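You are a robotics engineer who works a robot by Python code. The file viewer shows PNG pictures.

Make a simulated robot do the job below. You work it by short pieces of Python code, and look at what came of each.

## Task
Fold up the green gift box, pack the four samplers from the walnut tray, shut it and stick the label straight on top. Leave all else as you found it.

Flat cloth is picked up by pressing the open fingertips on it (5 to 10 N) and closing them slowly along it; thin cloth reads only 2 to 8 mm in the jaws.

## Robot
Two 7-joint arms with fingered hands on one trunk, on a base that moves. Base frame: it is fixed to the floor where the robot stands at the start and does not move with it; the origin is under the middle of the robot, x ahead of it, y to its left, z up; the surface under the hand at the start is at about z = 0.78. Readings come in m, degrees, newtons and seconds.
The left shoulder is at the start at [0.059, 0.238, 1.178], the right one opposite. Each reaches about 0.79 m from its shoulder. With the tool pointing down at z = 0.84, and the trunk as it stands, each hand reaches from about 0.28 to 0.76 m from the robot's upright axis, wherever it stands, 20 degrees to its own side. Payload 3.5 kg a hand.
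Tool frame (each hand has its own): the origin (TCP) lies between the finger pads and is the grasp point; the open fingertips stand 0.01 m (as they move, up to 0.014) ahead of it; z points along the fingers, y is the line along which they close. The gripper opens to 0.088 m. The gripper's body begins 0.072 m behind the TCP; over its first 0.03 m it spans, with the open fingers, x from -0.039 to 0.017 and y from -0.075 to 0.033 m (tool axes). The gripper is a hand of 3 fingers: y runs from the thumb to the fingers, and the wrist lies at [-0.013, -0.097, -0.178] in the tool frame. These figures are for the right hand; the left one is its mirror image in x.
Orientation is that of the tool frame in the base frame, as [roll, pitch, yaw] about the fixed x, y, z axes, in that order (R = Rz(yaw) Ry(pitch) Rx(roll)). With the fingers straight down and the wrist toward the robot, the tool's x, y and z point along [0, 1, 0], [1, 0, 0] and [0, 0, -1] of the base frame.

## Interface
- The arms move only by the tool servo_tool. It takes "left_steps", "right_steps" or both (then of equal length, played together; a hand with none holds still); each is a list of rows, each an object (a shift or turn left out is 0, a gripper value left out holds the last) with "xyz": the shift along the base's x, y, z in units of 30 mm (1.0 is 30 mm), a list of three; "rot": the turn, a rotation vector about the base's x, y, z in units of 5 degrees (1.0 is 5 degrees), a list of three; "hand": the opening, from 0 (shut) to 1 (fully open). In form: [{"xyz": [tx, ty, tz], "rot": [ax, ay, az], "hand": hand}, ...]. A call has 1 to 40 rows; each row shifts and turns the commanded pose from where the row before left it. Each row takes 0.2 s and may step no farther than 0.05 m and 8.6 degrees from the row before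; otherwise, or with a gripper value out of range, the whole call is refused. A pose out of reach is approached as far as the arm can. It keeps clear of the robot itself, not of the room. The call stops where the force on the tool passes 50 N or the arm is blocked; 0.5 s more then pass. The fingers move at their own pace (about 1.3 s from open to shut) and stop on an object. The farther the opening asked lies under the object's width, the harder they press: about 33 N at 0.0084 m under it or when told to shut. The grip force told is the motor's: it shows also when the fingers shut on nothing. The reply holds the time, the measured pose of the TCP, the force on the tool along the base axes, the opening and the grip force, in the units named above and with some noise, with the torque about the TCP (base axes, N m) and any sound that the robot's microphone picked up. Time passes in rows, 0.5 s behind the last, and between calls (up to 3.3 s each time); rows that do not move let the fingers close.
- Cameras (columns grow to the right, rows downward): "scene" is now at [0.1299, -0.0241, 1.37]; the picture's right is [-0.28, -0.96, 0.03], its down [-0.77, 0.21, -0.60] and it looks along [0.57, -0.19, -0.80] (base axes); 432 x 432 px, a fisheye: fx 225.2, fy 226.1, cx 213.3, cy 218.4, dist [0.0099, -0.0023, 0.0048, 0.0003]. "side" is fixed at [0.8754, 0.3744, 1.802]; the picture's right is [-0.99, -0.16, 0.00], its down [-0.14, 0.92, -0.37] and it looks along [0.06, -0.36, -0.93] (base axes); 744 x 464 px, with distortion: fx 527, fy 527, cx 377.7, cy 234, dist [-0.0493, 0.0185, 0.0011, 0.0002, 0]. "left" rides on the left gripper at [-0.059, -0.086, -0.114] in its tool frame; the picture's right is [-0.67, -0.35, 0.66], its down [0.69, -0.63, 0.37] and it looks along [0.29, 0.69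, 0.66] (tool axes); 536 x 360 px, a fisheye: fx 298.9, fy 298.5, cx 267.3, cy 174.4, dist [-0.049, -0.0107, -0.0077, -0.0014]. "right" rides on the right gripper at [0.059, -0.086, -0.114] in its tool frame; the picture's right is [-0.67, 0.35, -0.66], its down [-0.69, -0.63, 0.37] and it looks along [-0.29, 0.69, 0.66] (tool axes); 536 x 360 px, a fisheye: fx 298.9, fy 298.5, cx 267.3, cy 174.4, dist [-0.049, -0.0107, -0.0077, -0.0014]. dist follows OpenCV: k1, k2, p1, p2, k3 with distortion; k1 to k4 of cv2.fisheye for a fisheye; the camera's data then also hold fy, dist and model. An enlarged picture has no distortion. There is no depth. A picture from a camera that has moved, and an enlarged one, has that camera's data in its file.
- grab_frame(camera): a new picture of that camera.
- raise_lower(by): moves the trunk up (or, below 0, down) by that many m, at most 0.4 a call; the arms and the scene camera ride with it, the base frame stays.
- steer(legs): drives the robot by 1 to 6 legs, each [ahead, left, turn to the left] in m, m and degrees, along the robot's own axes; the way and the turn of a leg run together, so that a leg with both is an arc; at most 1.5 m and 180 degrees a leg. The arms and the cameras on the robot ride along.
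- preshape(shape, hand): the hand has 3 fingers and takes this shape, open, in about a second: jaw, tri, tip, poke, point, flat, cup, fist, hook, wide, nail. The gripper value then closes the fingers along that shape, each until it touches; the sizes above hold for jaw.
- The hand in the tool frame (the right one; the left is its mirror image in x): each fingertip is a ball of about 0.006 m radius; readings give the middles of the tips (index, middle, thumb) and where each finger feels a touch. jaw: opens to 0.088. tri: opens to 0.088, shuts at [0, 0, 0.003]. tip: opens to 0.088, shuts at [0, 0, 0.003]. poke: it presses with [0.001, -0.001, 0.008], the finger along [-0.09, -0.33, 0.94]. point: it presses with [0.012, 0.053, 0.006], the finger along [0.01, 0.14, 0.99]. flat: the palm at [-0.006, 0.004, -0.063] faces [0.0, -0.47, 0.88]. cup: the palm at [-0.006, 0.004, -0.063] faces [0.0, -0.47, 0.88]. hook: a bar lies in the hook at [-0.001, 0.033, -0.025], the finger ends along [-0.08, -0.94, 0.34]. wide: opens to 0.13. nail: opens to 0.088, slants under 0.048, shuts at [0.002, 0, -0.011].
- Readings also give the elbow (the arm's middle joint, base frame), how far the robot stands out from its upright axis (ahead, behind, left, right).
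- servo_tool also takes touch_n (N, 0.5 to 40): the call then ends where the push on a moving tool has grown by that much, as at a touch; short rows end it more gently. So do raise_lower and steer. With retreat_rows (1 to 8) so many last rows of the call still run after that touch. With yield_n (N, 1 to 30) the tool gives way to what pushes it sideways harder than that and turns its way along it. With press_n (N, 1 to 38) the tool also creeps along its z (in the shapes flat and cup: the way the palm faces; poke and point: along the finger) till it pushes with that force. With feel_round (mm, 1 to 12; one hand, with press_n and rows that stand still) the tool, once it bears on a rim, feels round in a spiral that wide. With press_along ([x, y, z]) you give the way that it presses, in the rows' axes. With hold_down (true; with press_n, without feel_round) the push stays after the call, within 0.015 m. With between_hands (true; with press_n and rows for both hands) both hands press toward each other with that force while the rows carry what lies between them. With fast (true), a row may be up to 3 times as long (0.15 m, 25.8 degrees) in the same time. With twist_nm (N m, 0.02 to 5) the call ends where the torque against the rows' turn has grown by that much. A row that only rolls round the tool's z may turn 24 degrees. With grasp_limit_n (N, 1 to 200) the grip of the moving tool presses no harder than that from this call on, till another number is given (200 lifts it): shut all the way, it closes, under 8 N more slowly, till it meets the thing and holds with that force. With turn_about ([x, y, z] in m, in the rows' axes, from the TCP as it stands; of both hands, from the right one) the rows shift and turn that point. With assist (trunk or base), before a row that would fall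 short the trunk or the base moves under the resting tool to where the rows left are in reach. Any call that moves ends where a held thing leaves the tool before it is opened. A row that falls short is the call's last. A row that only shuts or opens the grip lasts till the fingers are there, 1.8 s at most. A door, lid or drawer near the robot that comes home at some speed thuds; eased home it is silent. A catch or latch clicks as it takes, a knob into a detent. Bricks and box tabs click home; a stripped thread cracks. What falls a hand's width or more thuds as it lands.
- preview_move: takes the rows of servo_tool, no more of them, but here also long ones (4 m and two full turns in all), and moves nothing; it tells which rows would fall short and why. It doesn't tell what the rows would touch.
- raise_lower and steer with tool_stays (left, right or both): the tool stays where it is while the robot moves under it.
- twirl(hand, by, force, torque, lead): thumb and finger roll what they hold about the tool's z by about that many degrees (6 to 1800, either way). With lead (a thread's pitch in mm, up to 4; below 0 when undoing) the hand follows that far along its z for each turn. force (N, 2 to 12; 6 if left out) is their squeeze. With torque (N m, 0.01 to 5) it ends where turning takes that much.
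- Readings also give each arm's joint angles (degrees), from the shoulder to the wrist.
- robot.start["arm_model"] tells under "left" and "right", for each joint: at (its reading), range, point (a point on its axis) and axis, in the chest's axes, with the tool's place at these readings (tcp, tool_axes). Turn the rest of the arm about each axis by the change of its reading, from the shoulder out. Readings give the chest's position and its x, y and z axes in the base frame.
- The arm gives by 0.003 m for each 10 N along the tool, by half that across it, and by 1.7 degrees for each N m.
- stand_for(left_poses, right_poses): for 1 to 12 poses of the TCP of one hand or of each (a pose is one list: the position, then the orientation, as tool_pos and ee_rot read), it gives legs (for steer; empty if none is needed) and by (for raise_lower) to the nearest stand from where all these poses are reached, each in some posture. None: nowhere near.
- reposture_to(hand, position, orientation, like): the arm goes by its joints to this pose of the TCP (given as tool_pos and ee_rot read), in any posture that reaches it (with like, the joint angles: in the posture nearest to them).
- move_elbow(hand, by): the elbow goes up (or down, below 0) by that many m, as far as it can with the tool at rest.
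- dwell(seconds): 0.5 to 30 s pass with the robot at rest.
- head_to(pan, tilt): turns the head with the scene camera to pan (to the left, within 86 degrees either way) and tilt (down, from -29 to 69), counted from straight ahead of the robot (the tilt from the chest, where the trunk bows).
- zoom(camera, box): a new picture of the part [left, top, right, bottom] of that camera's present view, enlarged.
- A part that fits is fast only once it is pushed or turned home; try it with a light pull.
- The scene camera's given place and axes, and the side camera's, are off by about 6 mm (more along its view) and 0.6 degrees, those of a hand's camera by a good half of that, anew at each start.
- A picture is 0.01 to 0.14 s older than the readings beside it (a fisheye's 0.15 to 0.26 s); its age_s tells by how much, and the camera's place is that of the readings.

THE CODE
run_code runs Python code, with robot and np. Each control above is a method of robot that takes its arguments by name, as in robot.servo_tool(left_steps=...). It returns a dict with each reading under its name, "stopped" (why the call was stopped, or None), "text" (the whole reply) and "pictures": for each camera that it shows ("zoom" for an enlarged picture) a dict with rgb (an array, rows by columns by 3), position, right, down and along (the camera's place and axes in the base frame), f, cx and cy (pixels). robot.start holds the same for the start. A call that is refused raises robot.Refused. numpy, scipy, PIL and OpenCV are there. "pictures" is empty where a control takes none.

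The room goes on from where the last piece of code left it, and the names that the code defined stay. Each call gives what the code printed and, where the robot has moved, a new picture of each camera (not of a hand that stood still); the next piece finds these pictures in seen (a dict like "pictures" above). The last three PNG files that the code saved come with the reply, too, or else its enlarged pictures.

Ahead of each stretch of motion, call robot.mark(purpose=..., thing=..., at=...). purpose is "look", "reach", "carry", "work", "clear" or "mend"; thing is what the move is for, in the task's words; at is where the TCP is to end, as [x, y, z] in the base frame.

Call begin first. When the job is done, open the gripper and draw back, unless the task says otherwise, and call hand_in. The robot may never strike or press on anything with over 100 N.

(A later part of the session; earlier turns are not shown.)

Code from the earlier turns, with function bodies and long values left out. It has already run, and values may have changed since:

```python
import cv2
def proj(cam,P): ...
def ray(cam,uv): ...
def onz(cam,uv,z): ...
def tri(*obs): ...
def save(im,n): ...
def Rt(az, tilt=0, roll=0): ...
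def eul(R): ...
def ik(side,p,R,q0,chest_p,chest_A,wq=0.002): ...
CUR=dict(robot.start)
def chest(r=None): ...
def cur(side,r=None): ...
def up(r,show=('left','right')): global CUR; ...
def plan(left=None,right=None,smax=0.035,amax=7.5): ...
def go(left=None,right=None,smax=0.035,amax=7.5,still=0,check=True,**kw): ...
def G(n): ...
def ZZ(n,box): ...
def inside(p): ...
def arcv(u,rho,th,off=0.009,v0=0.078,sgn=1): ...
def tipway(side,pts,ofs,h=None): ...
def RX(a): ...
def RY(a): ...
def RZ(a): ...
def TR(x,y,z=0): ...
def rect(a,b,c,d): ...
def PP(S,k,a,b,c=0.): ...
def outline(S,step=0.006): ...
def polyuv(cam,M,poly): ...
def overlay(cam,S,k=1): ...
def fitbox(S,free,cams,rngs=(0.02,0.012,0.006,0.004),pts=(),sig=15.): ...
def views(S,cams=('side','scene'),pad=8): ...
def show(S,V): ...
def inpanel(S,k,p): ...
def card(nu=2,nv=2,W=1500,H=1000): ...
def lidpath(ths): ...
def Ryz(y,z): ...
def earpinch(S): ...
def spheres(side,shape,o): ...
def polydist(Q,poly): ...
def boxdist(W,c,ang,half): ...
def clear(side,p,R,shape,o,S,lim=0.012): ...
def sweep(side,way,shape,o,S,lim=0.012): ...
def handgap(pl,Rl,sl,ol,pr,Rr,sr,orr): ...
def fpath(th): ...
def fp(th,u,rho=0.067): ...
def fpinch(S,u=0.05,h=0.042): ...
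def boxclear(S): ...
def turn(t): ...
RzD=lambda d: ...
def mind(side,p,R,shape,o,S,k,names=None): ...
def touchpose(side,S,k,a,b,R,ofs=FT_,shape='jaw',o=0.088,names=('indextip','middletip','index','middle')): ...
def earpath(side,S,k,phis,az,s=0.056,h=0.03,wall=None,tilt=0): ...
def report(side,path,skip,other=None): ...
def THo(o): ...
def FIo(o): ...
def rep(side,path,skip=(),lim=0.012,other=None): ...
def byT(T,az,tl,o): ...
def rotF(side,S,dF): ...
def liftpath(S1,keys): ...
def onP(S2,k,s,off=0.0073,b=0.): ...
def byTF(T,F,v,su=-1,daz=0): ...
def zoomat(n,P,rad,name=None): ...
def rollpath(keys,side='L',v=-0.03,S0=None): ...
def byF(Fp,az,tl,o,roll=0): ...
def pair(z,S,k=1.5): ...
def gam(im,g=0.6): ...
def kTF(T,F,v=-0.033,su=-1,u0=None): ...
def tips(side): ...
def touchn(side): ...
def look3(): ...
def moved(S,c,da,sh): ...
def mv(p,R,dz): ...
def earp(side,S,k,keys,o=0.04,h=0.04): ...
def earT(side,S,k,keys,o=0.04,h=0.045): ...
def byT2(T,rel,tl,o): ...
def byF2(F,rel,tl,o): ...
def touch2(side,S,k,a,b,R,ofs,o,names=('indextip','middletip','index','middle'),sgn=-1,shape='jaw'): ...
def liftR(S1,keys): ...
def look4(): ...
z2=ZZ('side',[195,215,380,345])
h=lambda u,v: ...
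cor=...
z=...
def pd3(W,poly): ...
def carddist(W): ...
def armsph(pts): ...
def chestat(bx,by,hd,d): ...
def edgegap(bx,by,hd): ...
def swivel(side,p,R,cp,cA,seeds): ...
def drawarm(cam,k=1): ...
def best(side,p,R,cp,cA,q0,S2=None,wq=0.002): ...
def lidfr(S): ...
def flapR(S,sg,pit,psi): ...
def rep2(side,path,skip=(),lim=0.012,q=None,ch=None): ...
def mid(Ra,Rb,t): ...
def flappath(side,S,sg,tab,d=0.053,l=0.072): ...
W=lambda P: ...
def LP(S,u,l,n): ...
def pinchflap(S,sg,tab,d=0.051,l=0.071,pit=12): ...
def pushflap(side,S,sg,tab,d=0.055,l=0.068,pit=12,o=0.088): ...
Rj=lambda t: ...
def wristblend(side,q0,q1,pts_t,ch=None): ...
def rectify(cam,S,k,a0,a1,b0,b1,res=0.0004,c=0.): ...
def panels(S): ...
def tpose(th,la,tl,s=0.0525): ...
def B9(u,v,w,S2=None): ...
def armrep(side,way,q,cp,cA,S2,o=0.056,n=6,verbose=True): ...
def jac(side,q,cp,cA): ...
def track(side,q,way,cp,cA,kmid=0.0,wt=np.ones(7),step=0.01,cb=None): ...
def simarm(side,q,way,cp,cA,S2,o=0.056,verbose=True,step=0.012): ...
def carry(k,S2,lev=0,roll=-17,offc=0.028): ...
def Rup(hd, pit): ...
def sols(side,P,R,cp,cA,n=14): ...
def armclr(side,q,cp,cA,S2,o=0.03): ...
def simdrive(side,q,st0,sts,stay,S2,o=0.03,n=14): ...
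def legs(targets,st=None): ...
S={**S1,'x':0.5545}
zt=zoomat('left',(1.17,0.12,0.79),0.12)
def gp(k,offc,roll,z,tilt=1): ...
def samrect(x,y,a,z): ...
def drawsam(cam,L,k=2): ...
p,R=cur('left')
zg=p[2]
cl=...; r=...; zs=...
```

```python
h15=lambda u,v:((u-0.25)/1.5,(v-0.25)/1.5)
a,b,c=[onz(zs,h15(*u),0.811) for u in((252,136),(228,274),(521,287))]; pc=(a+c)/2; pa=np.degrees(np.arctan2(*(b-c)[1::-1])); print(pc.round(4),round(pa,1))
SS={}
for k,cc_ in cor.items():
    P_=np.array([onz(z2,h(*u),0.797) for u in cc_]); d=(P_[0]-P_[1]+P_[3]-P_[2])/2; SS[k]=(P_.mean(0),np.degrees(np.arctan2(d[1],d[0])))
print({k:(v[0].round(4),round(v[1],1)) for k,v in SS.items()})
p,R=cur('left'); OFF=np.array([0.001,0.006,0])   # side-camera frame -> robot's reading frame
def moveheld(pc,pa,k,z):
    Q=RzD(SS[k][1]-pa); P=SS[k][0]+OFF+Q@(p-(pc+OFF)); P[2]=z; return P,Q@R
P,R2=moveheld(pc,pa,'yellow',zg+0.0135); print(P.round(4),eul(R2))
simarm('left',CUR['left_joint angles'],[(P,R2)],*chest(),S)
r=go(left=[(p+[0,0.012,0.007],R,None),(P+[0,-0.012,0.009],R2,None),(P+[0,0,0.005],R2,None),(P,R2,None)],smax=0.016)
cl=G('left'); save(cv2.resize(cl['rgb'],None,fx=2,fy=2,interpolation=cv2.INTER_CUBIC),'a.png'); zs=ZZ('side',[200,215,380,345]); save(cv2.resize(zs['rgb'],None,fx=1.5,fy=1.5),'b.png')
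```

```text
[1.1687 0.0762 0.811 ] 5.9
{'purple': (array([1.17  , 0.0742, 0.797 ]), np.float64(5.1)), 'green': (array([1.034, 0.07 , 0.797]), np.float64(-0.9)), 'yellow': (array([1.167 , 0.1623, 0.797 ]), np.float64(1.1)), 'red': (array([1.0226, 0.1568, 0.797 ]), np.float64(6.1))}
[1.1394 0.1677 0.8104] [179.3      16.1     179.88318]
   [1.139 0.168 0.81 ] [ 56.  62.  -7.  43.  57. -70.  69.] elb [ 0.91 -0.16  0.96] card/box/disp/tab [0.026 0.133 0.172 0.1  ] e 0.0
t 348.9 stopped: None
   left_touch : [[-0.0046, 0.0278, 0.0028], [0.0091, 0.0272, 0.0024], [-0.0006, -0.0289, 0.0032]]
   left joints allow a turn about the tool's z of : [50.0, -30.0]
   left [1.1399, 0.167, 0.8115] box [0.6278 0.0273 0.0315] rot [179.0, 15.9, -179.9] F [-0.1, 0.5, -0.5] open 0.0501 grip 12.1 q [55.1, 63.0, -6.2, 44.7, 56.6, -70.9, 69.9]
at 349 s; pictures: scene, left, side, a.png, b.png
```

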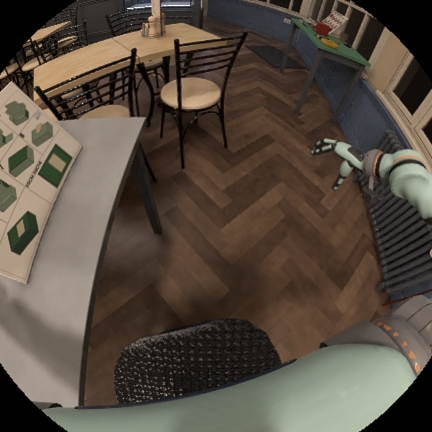

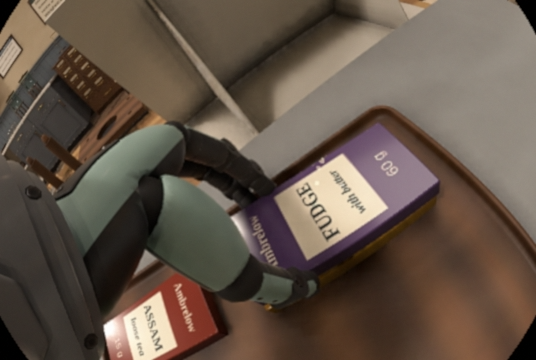

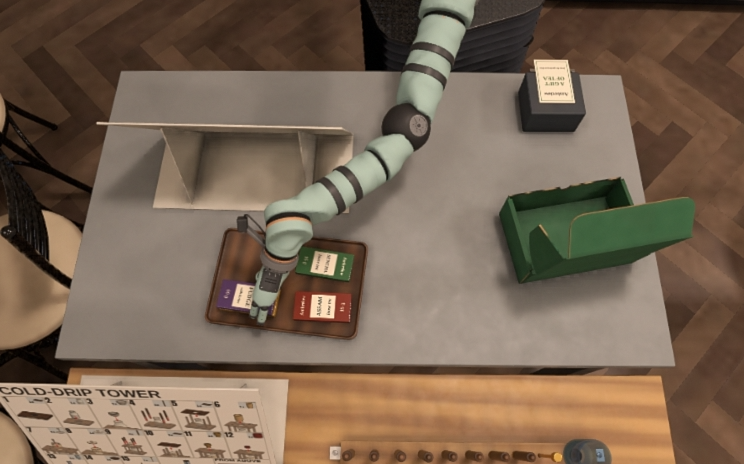

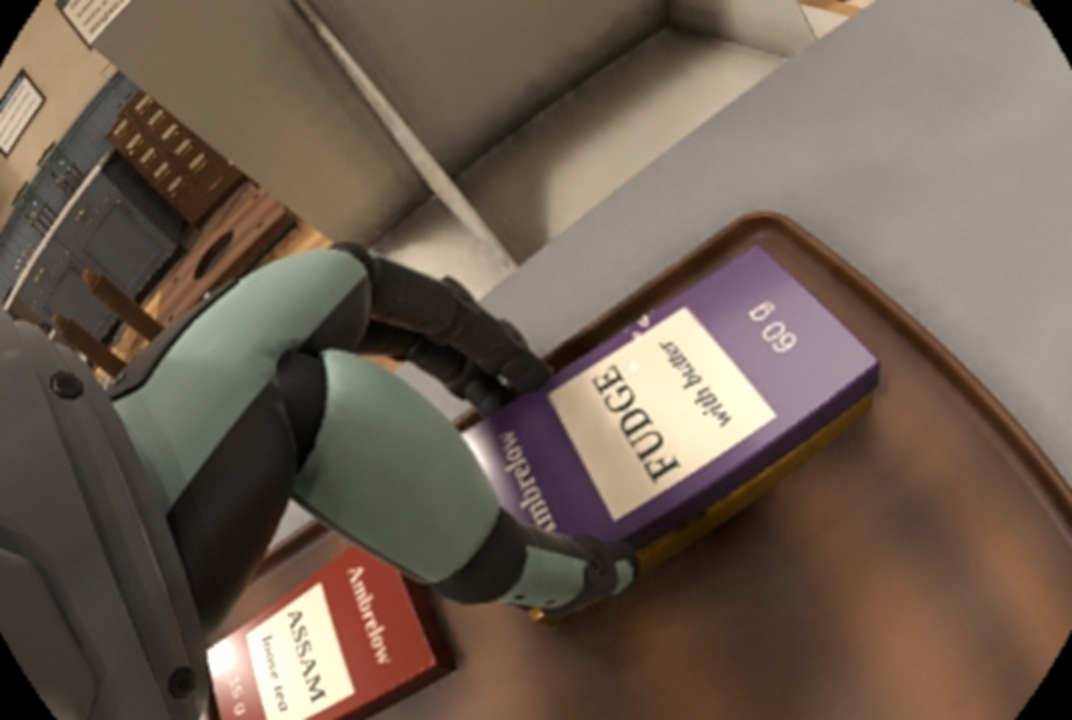

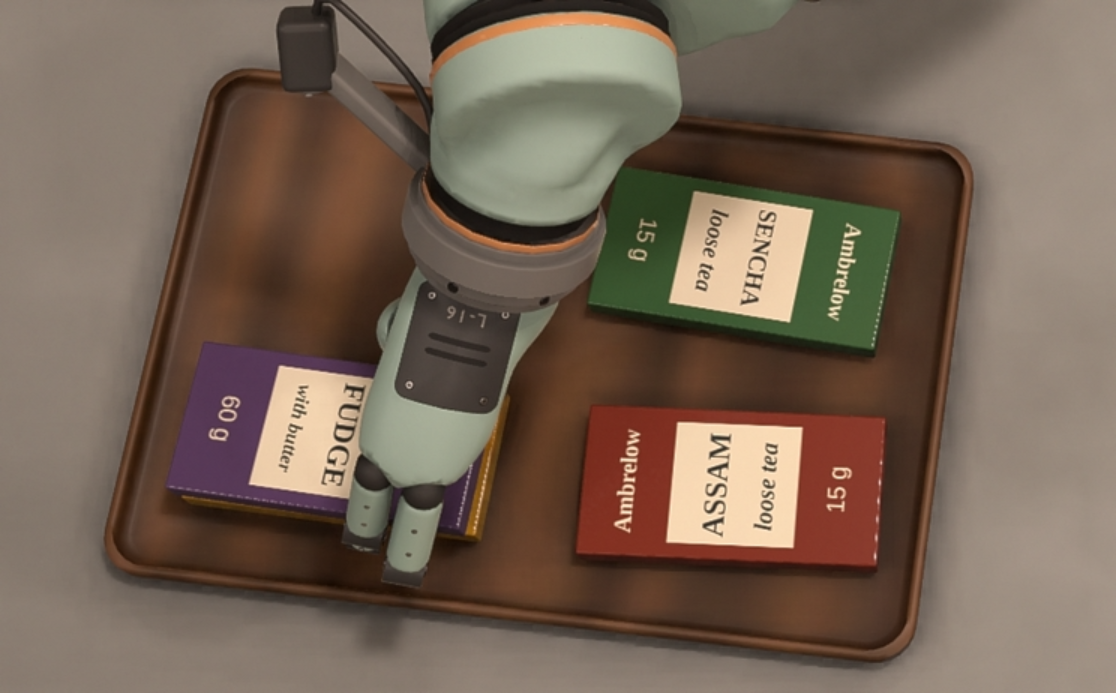

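```python
p,R=cur('left')
robot.mark(purpose='reach',thing='yellow camomile sampler',at=[p[0]+0.003,p[1],zg])
r=go(left=[(p+[0,0,-0.0012],R,None,1),(None,None,0.066/0.088,2),(np.array([p[0]+0.003,p[1],zg+0.0003]),R,0.066/0.088,3)],smax=0.01); print(CUR['left_fingertips'])
r=up(robot.servo_tool(left_steps=[{'hand':0.0}],grasp_limit_n=14),['left']); print(CUR['left_fingertips'])
p,R=cur('left')
if 0.045<CUR['left_opening']<0.06:
    robot.mark(purpose='carry',thing='yellow and purple samplers',at=gp('red',0.028,-16,0.81)[0].tolist())
    r=go(left=[(p+[-0.002,0,0.021],R,None)],smax=0.01)
    cl=G('left'); save(cv2.resize(cl['rgb'],None,fx=2,fy=2,interpolation=cv2.INTER_CUBIC),'a.png'); zs=ZZ('side',[200,215,380,345]); save(cv2.resize(zs['rgb'],None,fx=1.5,fy=1.5),'b.png')
```

```text
t 351.2 stopped: None
   left joints allow a turn about the tool's z of : [40.0, -20.0]
   left [1.1416, 0.1691, 0.7969] box [0.6301 0.0287 0.0169] rot [179.0, 15.9, -179.8] F [0.2, 0.1, 0.0] open 0.0658 grip 0.1 q [55.3, 61.8, -6.9, 42.7, 55.3, -68.2, 69.0]
[[-0.0045, 0.0391, 0.0029], [0.0091, 0.0389, 0.003], [-0.0003, -0.0403, 0.0017]]
t 352.5 stopped: None
   left_mean force : [-0.02, 0.17, -0.25]
   left_touch : [[-0.0055, 0.0279, 0.0034], [0.0094, 0.0274, 0.0027], [0.0, -0.0286, 0.0013]]
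   right_mean force : [0.1, 0.01, -0.24]
   left joints allow a turn about the tool's z of : [40.0, -20.0]
   left [1.1416, 0.1691, 0.7967] box [0.6301 0.0287 0.0167] rot [179.0, 15.9, -179.8] F [-0.3, 0.2, 0.0] open 0.0499 grip 14.8 q [55.3, 61.8, -6.9, 42.7, 55.3, -68.2, 69.0]
[[-0.0058, 0.0301, 0.0025], [0.0086, 0.0313, 0.003], [0.0001, -0.0322, 0.0034]]
t 353.6 stopped: None
   left_touch : [[-0.0058, 0.0272, 0.0033], [0.0097, 0.027, 0.0031], [-0.0006, -0.0293, 0.0022]]
   left joints allow a turn about the tool's z of : [50.0, -30.0]
   left [1.14, 0.1683, 0.8176] box [0.6283 0.0285 0.0376] rot [178.9, 15.8, -179.8] F [0.0, 0.5, -0.5] open 0.0497 grip 13.8 q [55.7, 63.2, -5.9, 44.7, 56.6, -71.7, 69.8]
at 354 s; pictures: scene, left, side, a.png, b.png
```

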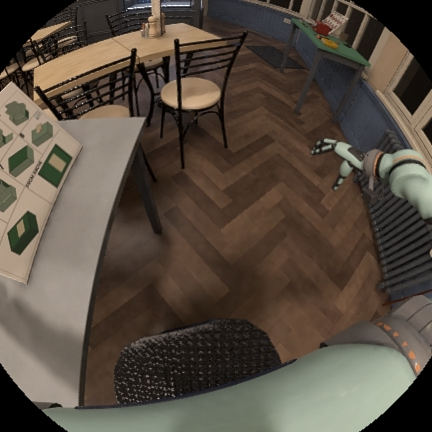

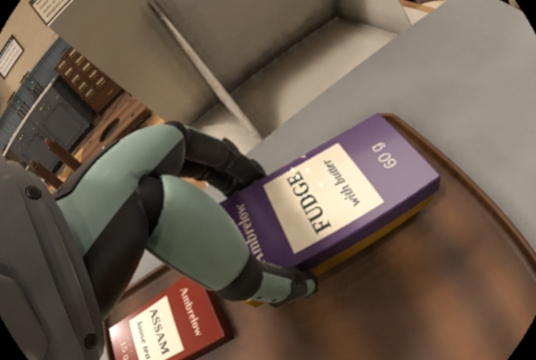

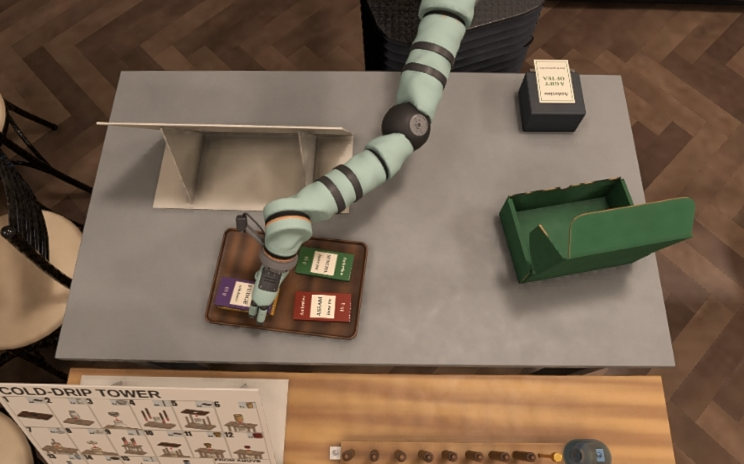

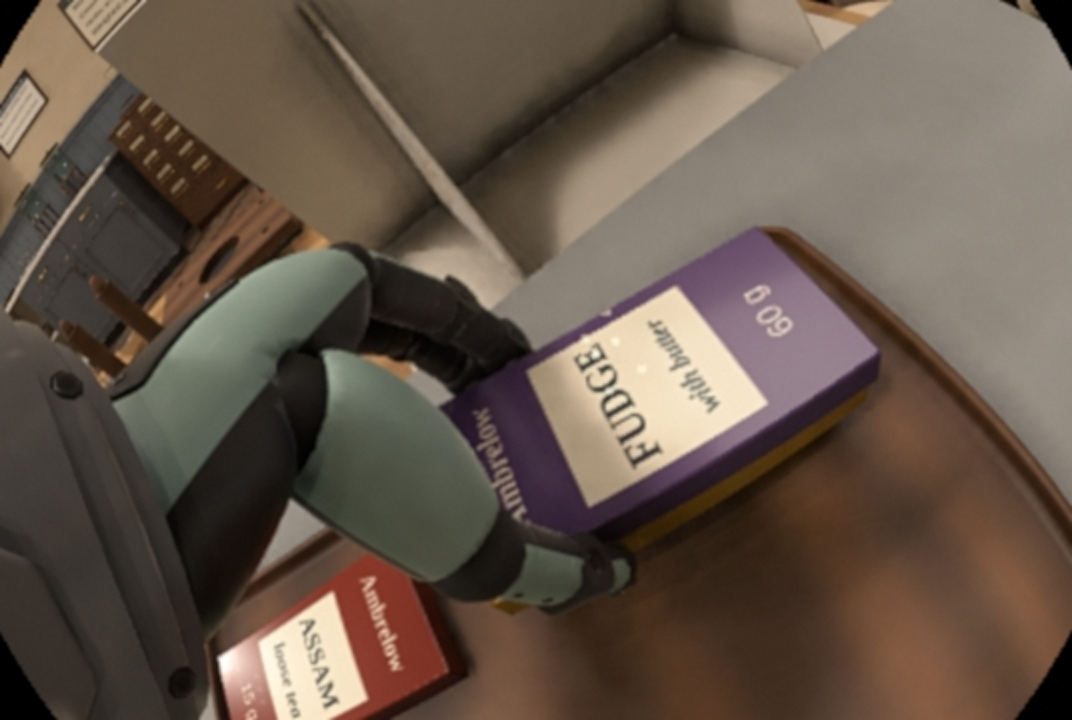

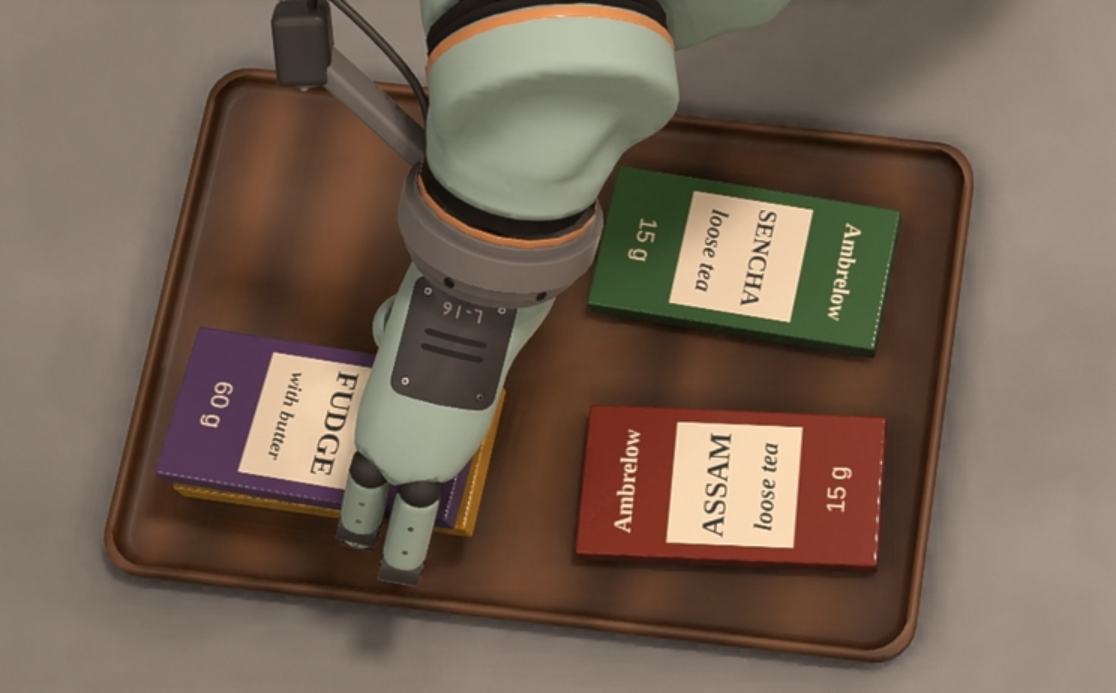

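```python
p,R=cur('left'); pc=SS['yellow'][0]+[-0.0016,0,0]; pa=SS['yellow'][1]
P,R2=moveheld(pc,pa,'red',zg+0.0128); print(P.round(4),eul(R2))
def gpS(k,offc,roll,z,tilt=0.5): c,a=SS[k]; P=c+OFF-RzD(a)@np.array([offc,0,0]); P[2]=z; return P,Rt(90+a-0.5,tilt,roll)
simarm('left',CUR['left_joint angles'],[(P,R2),gpS('red',0.0,-10,0.796),gpS('green',0,-10,0.815),gpS('green',0,-10,0.796)],*chest(),S)
r=go(left=[(p+[-0.015,0,0.004],R,None),(P+[0.012,0,0.011],R2,None),(P+[0,0,0.006],R2,None),(P,R2,None,2)],smax=0.02)
cl=G('left'); save(cv2.resize(cl['rgb'],None,fx=2,fy=2,interpolation=cv2.INTER_CUBIC),'a.png'); zs=ZZ('side',[200,215,380,345]); save(cv2.resize(zs['rgb'],None,fx=1.5,fy=1.5),'b.png')
```

```text
[0.9973 0.1605 0.8097] [ 178.9          15.8        -174.86001828]
   [0.997 0.161 0.81 ] [ 20.  74.  11.  67.  67. -71.  78.] elb [ 0.77 -0.17  0.96] card/box/disp/tab [0.048 0.09  0.137 0.12 ] e 0.0
   [1.024 0.163 0.796] [ 32.  71.   2.  61.  63. -77.  79.] elb [ 0.81 -0.16  0.95] card/box/disp/tab [0.1   0.096 0.145 0.12 ] e 0.0
   [1.035 0.076 0.815] [ 13.  76.  11.  89.  70. -85.  92.] elb [ 0.75 -0.18  0.96] card/box/disp/tab [0.043 0.088 0.127 0.12 ] e 0.0
   [1.035 0.076 0.796] [ 13.  74.   9.  88.  67. -82.  92.] elb [ 0.75 -0.18  0.95] card/box/disp/tab [0.047 0.083 0.122 0.12 ] e 0.0
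t 356.0 stopped: None
   left_touch : [[-0.0051, 0.0265, 0.0035], [0.01, 0.0271, 0.0029], [0.0002, -0.0278, 0.0014]]
   left joints allow a turn about the tool's z of : [70.0, -60.0]
   left [0.9961, 0.1599, 0.8112] box [0.4894 0.067  0.0312] rot [178.8, 16.2, -175.0] F [-0.2, 1.2, 1.6] open 0.0472 grip 13.2 q [18.9, 74.4, 11.5, 67.5, 68.0, -71.0, 78.0]
at 356 s; pictures: scene, left, side, a.png, b.png
```

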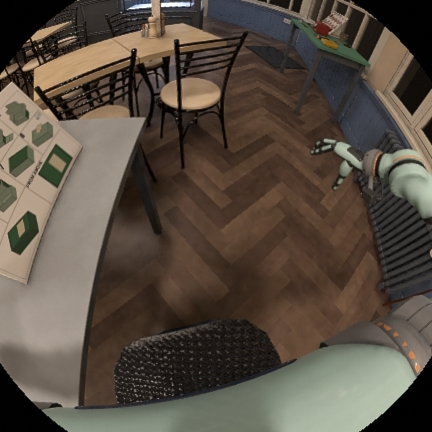

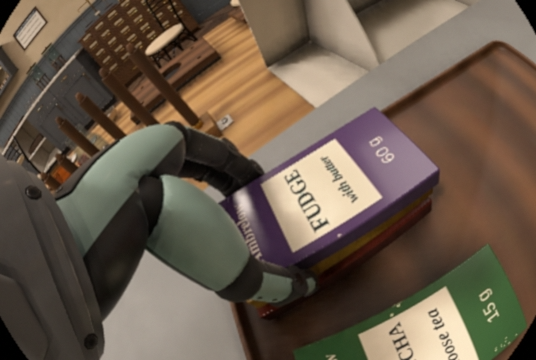

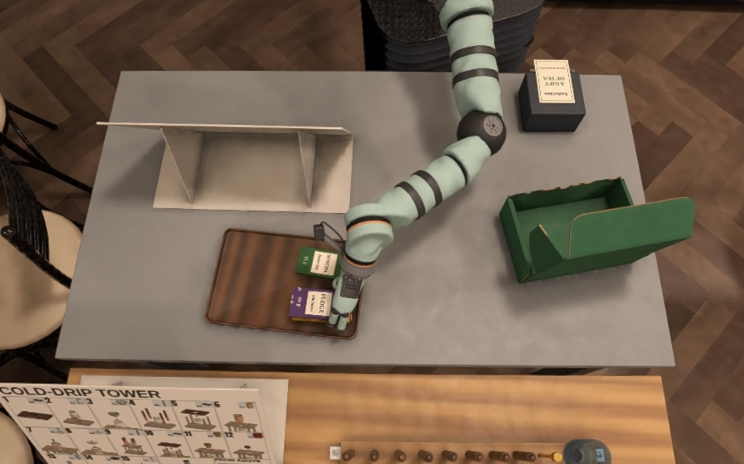

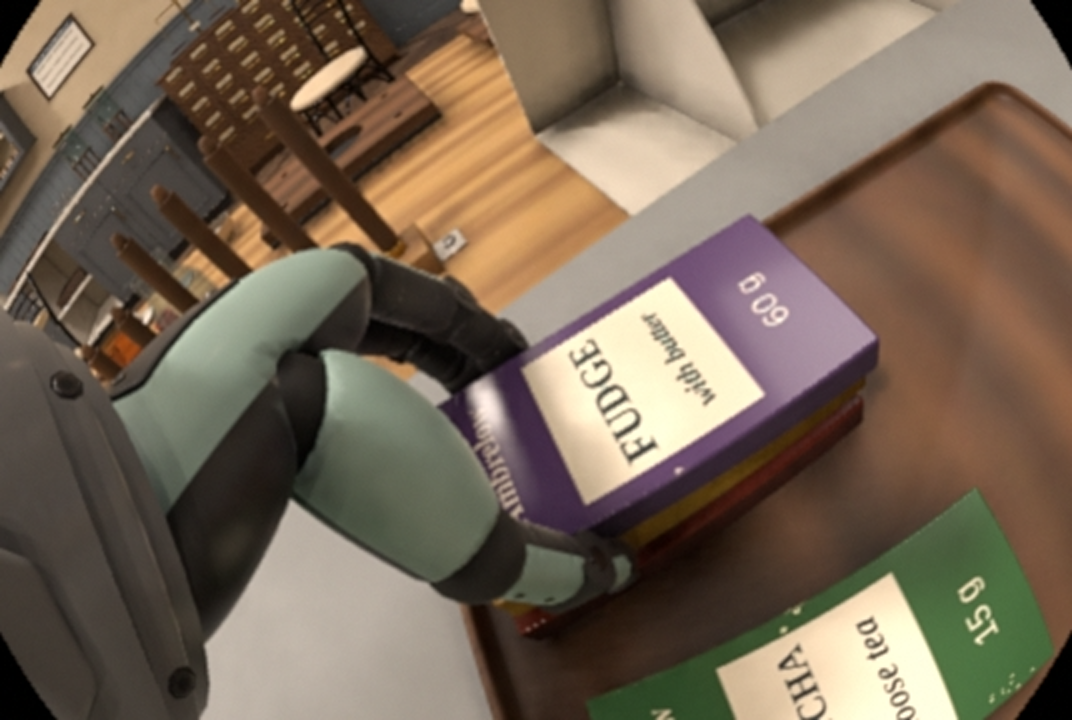

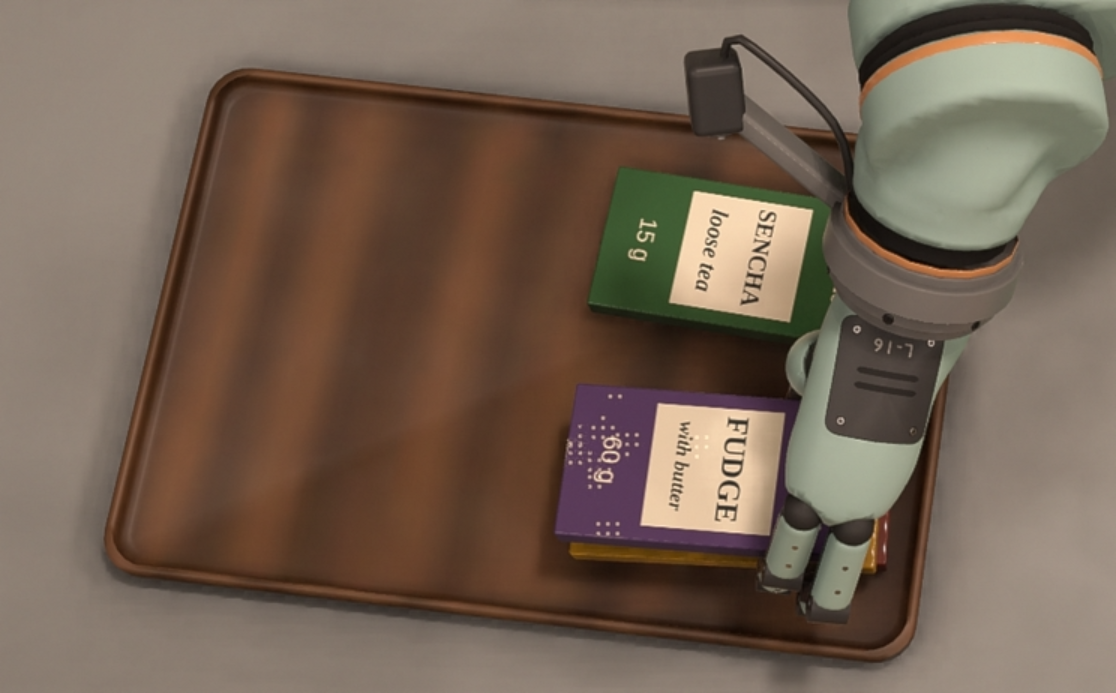

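```python
import inspect
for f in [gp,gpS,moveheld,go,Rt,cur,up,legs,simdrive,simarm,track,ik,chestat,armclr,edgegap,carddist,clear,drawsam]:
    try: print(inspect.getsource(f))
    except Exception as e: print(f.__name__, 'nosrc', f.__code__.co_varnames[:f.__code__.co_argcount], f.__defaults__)
print(SS,OFF,zg,S)
```

```text
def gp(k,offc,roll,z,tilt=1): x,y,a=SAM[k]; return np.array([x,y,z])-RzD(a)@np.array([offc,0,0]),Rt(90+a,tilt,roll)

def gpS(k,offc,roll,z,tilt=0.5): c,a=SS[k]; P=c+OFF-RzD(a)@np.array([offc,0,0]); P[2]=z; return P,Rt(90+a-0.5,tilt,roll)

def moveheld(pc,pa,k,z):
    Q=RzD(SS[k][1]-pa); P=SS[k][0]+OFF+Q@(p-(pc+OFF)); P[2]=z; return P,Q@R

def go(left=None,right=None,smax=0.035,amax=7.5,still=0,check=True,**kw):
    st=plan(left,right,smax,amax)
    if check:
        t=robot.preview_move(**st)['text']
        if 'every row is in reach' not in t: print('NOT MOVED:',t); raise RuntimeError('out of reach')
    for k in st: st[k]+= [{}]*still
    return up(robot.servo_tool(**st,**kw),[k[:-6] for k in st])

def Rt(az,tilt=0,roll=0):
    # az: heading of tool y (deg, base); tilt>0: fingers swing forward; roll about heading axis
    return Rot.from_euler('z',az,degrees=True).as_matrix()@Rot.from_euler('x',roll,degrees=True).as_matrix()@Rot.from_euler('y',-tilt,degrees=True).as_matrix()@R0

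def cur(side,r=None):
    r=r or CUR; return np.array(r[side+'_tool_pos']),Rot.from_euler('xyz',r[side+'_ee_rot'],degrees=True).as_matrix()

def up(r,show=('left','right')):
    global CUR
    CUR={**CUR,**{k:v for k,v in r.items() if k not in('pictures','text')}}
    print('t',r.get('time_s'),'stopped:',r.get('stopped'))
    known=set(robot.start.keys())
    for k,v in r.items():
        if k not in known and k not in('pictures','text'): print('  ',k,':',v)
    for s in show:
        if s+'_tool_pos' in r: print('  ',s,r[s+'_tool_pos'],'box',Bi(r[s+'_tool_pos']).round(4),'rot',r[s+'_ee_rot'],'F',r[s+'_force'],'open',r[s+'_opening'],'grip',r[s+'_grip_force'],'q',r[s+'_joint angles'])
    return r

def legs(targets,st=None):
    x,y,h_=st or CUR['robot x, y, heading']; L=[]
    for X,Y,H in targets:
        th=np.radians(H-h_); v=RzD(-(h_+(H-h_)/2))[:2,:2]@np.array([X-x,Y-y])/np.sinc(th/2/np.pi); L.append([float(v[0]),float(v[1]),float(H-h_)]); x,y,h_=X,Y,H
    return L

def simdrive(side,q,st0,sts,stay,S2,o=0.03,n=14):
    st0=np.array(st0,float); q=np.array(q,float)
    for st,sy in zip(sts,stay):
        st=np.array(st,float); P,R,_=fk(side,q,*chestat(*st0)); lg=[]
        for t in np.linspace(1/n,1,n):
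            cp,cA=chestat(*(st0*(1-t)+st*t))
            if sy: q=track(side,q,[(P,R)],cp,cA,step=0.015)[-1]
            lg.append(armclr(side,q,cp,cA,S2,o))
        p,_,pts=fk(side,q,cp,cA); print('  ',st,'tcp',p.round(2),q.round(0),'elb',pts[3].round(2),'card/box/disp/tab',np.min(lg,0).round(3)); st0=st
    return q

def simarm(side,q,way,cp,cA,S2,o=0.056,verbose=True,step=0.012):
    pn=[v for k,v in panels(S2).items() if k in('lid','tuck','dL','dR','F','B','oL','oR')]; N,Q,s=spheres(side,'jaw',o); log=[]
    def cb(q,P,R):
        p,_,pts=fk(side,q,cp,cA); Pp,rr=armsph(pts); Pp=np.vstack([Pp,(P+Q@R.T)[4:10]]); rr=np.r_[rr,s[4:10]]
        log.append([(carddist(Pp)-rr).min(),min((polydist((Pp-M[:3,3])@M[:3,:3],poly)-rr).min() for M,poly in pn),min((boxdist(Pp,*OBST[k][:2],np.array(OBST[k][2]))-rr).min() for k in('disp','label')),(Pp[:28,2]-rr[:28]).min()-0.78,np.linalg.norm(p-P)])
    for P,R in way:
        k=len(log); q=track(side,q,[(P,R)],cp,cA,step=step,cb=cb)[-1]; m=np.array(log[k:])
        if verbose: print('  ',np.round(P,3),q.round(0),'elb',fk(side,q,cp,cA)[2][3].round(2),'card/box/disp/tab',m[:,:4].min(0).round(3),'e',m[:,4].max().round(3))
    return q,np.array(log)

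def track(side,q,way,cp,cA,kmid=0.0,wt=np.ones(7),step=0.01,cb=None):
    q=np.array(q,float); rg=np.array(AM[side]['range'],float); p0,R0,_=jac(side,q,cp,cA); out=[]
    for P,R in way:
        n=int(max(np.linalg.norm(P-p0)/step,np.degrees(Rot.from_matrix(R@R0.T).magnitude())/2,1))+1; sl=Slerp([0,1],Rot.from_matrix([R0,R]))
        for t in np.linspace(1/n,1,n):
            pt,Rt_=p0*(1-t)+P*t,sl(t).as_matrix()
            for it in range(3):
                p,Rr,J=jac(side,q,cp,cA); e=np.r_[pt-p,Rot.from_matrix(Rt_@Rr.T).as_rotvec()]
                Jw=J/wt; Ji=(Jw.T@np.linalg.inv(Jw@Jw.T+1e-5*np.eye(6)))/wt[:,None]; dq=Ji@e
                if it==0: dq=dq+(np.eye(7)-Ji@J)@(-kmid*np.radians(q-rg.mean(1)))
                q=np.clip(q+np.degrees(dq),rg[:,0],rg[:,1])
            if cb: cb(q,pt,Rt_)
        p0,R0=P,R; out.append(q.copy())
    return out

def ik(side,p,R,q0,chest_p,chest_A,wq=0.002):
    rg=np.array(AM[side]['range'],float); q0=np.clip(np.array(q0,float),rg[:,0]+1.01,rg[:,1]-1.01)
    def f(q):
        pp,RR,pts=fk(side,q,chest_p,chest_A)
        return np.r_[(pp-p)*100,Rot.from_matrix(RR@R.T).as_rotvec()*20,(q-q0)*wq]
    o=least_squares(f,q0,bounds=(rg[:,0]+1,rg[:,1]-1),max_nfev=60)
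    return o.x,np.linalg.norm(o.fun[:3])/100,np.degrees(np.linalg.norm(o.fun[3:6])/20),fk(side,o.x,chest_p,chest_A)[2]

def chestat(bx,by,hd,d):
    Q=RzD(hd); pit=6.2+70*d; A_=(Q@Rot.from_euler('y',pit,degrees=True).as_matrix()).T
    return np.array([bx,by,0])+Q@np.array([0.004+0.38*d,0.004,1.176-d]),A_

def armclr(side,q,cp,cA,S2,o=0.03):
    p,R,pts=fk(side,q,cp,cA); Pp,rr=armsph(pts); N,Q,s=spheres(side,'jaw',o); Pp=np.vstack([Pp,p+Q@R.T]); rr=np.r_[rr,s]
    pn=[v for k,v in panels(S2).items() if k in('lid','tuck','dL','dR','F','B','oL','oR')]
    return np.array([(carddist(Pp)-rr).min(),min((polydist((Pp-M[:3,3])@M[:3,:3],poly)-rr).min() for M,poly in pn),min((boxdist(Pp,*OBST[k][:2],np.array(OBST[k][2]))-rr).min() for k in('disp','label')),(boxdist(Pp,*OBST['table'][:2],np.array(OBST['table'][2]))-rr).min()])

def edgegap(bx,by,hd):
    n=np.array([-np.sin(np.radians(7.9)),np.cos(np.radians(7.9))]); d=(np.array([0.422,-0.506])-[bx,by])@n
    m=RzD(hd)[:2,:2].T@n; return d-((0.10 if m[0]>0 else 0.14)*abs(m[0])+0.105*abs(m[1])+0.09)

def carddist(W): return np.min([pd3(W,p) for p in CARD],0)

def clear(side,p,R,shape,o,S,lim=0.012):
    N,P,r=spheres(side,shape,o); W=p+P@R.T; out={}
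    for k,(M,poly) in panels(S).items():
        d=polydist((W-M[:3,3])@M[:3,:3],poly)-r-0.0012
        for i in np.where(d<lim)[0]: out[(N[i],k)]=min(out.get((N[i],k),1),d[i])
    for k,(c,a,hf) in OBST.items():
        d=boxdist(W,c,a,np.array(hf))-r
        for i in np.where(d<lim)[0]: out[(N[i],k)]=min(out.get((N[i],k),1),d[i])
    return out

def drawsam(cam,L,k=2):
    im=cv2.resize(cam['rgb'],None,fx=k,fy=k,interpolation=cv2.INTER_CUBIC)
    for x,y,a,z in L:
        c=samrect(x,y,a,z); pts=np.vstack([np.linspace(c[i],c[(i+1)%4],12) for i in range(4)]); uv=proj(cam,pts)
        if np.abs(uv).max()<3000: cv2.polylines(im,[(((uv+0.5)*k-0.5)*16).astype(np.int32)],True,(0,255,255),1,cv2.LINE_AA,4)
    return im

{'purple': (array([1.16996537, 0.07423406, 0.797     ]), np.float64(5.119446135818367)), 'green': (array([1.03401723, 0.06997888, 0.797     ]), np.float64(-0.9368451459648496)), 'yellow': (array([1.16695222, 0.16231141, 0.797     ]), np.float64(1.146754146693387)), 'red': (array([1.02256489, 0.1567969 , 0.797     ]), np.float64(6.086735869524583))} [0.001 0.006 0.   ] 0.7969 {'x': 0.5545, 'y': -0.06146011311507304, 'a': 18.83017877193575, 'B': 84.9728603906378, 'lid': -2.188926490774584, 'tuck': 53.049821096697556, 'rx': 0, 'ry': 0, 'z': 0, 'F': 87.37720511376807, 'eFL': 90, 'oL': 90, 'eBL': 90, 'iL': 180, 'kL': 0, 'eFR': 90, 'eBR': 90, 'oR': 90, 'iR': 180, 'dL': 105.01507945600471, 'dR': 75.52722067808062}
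at 356 s; pictures: none, as the robot has not moved
```

```python
print(CUR['left_tool_pos'],CUR['left_ee_rot'],CUR['left_opening'],CUR['left_tips'] if 'left_tips' in CUR else [k for k in CUR])
cs=G('side'); cl=G('left'); cc=G('scene')
save(cs['rgb'],'a.png'); save(cv2.resize(cl['rgb'],None,fx=2,fy=2,interpolation=cv2.INTER_CUBIC),'b.png')
z=zoomat('side',[1.03,0.12,0.8],0.11); save(z['rgb'],'c.png')
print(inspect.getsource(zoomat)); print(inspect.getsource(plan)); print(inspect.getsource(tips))
```

```text
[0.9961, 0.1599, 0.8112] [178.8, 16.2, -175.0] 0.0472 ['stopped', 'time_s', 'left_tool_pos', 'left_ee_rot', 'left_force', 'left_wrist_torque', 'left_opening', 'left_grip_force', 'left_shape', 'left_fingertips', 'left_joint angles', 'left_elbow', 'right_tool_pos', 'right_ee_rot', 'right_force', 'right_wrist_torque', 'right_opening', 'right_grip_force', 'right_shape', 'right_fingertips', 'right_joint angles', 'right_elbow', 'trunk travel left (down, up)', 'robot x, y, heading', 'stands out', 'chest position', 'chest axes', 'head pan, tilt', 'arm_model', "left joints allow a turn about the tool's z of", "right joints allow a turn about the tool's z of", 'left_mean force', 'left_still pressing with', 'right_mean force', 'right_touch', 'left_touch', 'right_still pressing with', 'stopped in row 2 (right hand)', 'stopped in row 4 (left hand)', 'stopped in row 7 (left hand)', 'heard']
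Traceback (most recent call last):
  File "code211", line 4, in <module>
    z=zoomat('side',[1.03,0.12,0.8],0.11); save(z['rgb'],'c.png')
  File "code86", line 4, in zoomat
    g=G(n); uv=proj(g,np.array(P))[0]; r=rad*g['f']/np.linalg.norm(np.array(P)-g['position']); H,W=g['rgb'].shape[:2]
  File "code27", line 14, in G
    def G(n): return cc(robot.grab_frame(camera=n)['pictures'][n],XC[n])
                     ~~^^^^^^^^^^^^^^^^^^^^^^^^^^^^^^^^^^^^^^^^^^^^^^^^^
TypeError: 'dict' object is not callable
at 356 s; pictures: a.png, b.png
```

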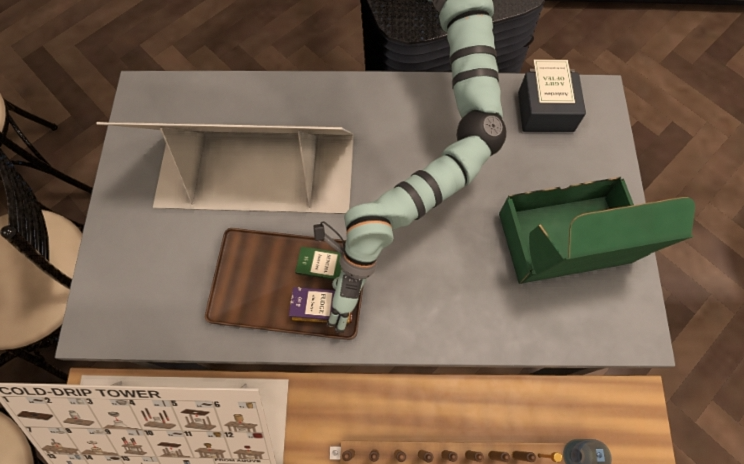

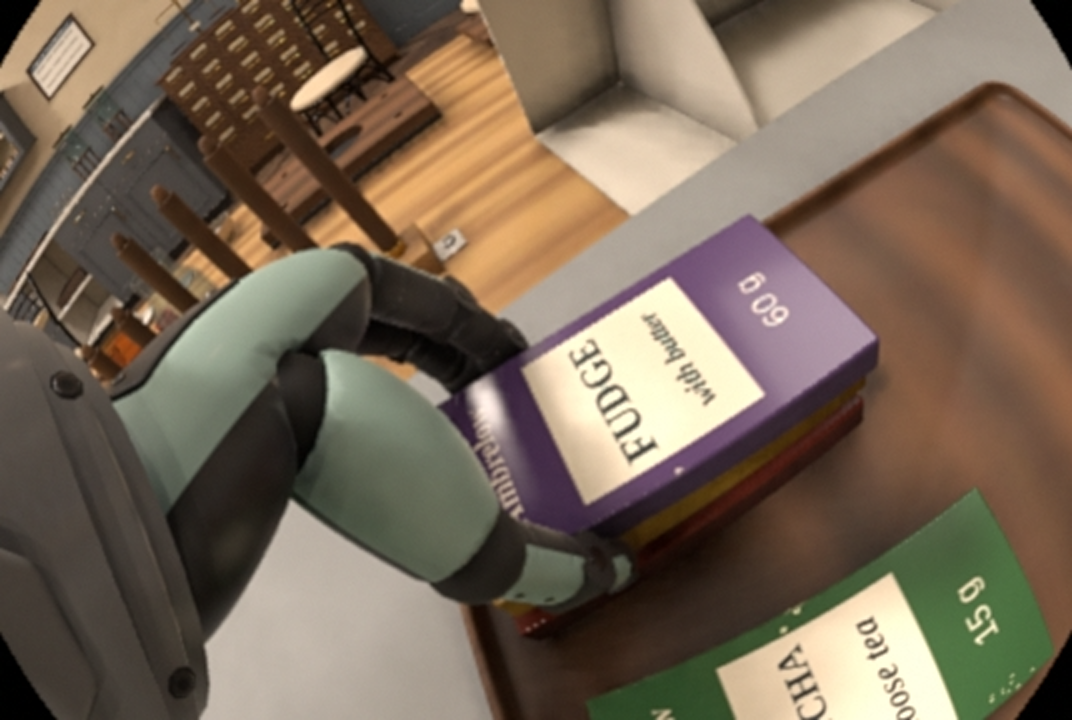

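```python
import linecache
exec(''.join(linecache.getlines('code26')[[j for j,l in enumerate(linecache.getlines('code26')) if l.startswith('def cc(')][0]:][:5]))
cp,cA=chest(); q=CUR['left_joint angles']
p,R=cur('left')
Pr,Rr_=gpS('red',0.004,-10,0.796); print(Pr)
Pg,Rg=gpS('green',0.004,-10,0.796); print(Pg)
way=[(Pr,Rr_),(Pr+[0,0,0.021],Rr_),(Pg+[0,0,0.021],Rg),(Pg+[0,0,0.013],Rg),(Pg,Rg),(Pg+[0,0,0.02],Rg)]
_=simarm('left',q,way,cp,cA,S)
print(tips('left') if tips.__code__.co_argcount==1 else '')
z=zoomat('side',[1.03,0.12,0.8],0.11); save(z['rgb'],'c.png')
```

```text
[1.01958744 0.16237276 0.796     ]
[1.03101777 0.07604429 0.796     ]
   [1.02  0.162 0.796] [ 32.  72.   2.  61.  64. -76.  78.] elb [ 0.81 -0.17  0.95] card/box/disp/tab [0.101 0.094 0.14  0.121] e 0.0
   [1.02  0.162 0.817] [ 32.  73.   3.  62.  66. -79.  79.] elb [ 0.81 -0.16  0.96] card/box/disp/tab [0.095 0.113 0.159 0.125] e 0.0
   [1.031 0.076 0.817] [ 12.  76.  11.  89.  70. -84.  92.] elb [ 0.75 -0.18  0.96] card/box/disp/tab [0.043 0.09  0.125 0.129] e 0.0
   [1.031 0.076 0.809] [ 12.  75.  11.  89.  69. -83.  92.] elb [ 0.75 -0.18  0.96] card/box/disp/tab [0.045 0.087 0.123 0.127] e 0.0
   [1.031 0.076 0.796] [ 12.  74.  10.  88.  67. -82.  91.] elb [ 0.75 -0.18  0.95] card/box/disp/tab [0.05  0.083 0.119 0.12 ] e 0.0
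   [1.031 0.076 0.816] [ 12.  76.  11.  89.  70. -84.  92.] elb [ 0.75 -0.18  0.96] card/box/disp/tab [0.043 0.086 0.122 0.126] e 0.0
[[0.5021 0.0934 0.0305]
 [0.4889 0.0991 0.0256]
 [0.4832 0.0361 0.0291]]
at 356 s; pictures: c.png
```

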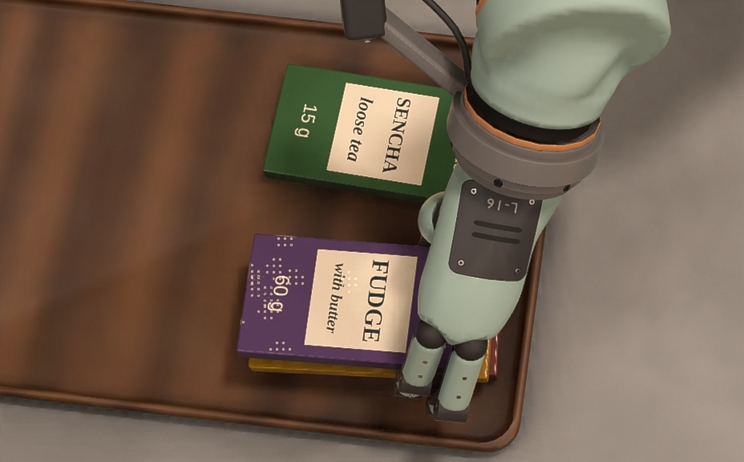

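```python
p,R=cur('left')
Pr,Rr_=gpS('red',0.006,-10,0.7957); Pr=Pr+[0,0.0005,0]
robot.mark(purpose='reach',thing='red sampler (under the stack)',at=[float(v) for v in Pr])
o=0.068/0.088
r=go(left=[(p,R,o,1),(p*0.4+Pr*0.6+[0,0,0.004],mid(R,Rr_,0.7),o,2),(Pr,Rr_,o,2)],smax=0.02)
print(CUR['left_touch'] if 'left_touch' in r else 'no touch')
cl_=G('left'); save(cv2.resize(cl_['rgb'],None,fx=2,fy=2,interpolation=cv2.INTER_CUBIC),'b.png')
z=zoomat('side',[1.03,0.12,0.8],0.11); save(z['rgb'],'c.png')
```

```text
t 358.1 stopped: None
   left_touch : [None, [0.0125, 0.0411, 0.0101], None]
   left joints allow a turn about the tool's z of : [70.0, -50.0]
   left [1.0181, 0.1643, 0.7962] box [0.5117 0.064  0.0162] rot [179.8, 9.8, -174.4] F [0.3, -0.1, 2.9] open 0.0687 grip 0.1 q [30.7, 72.2, 2.5, 61.3, 64.4, -76.7, 78.1]
[None, [0.0125, 0.0411, 0.0101], None]
at 358 s; pictures: scene, left, side, b.png, c.png
```

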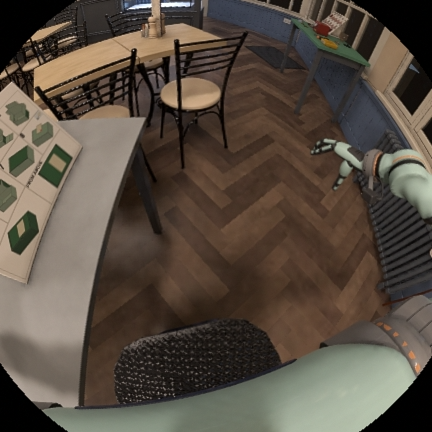

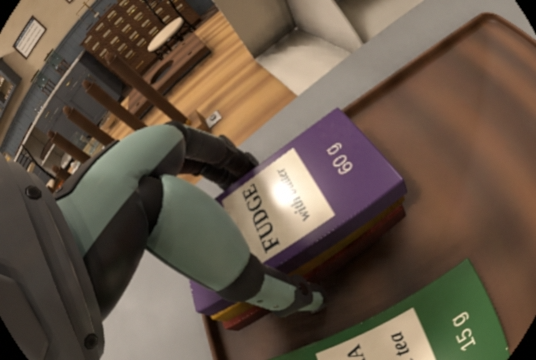

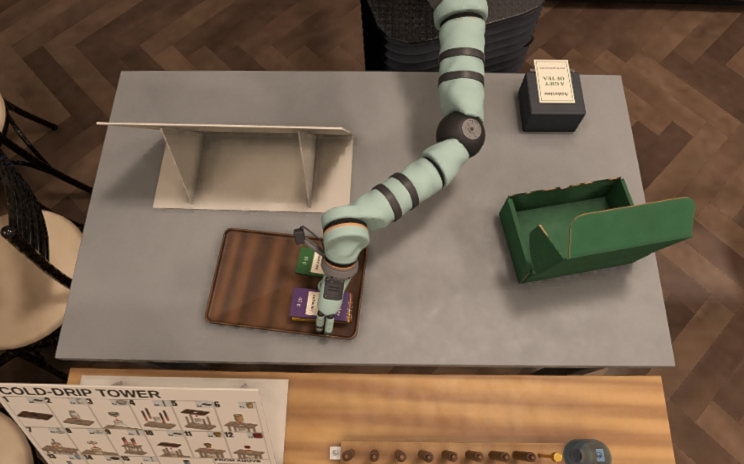

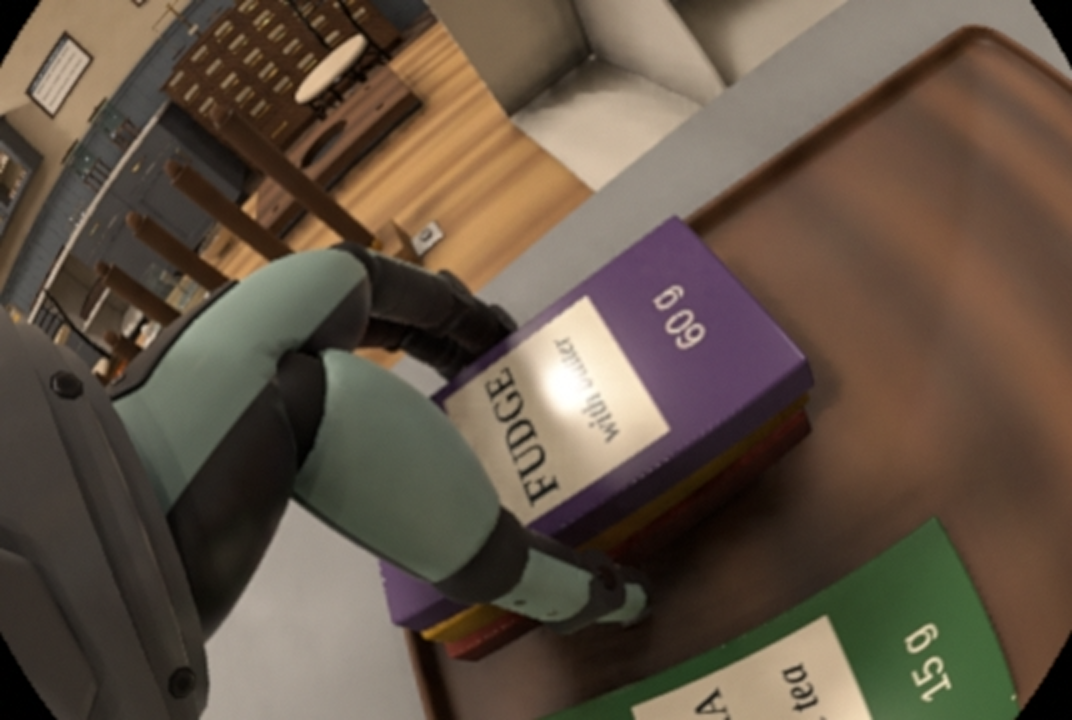

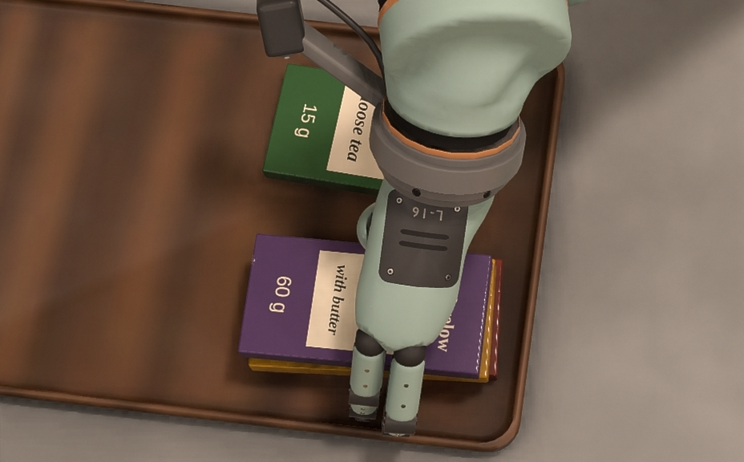

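```python
p,R=cur('left')
r=up(robot.servo_tool(left_steps=[{'xyz':[0,0,0.0013/0.03],'hand':0.066/0.088-0.06},{'hand':0.0},{}],grasp_limit_n=14),['left'])
print(r.get('left_touch'))
cl_=G('left'); save(cv2.resize(cl_['rgb'],None,fx=2,fy=2,interpolation=cv2.INTER_CUBIC),'b.png')
z=zoomat('side',[1.03,0.12,0.8],0.11); save(z['rgb'],'c.png')
```

```text
t 359.4 stopped: None
   left_mean force : [0.11, -0.03, 0.12]
   left_touch : [[-0.0055, 0.0279, 0.0032], [0.0105, 0.0275, 0.0047], [-0.0003, -0.0275, 0.0022]]
   right_mean force : [0.17, 0.13, 0.02]
   left joints allow a turn about the tool's z of : [70.0, -50.0]
   left [1.0196, 0.164, 0.7962] box [0.513  0.0633 0.0162] rot [179.9, 9.9, -174.5] F [-0.9, -0.6, -0.3] open 0.0502 grip 14.0 q [30.9, 72.2, 2.5, 61.1, 64.4, -76.7, 77.9]
[[-0.0055, 0.0279, 0.0032], [0.0105, 0.0275, 0.0047], [-0.0003, -0.0275, 0.0022]]
at 359 s; pictures: scene, left, side, b.png, c.png
```

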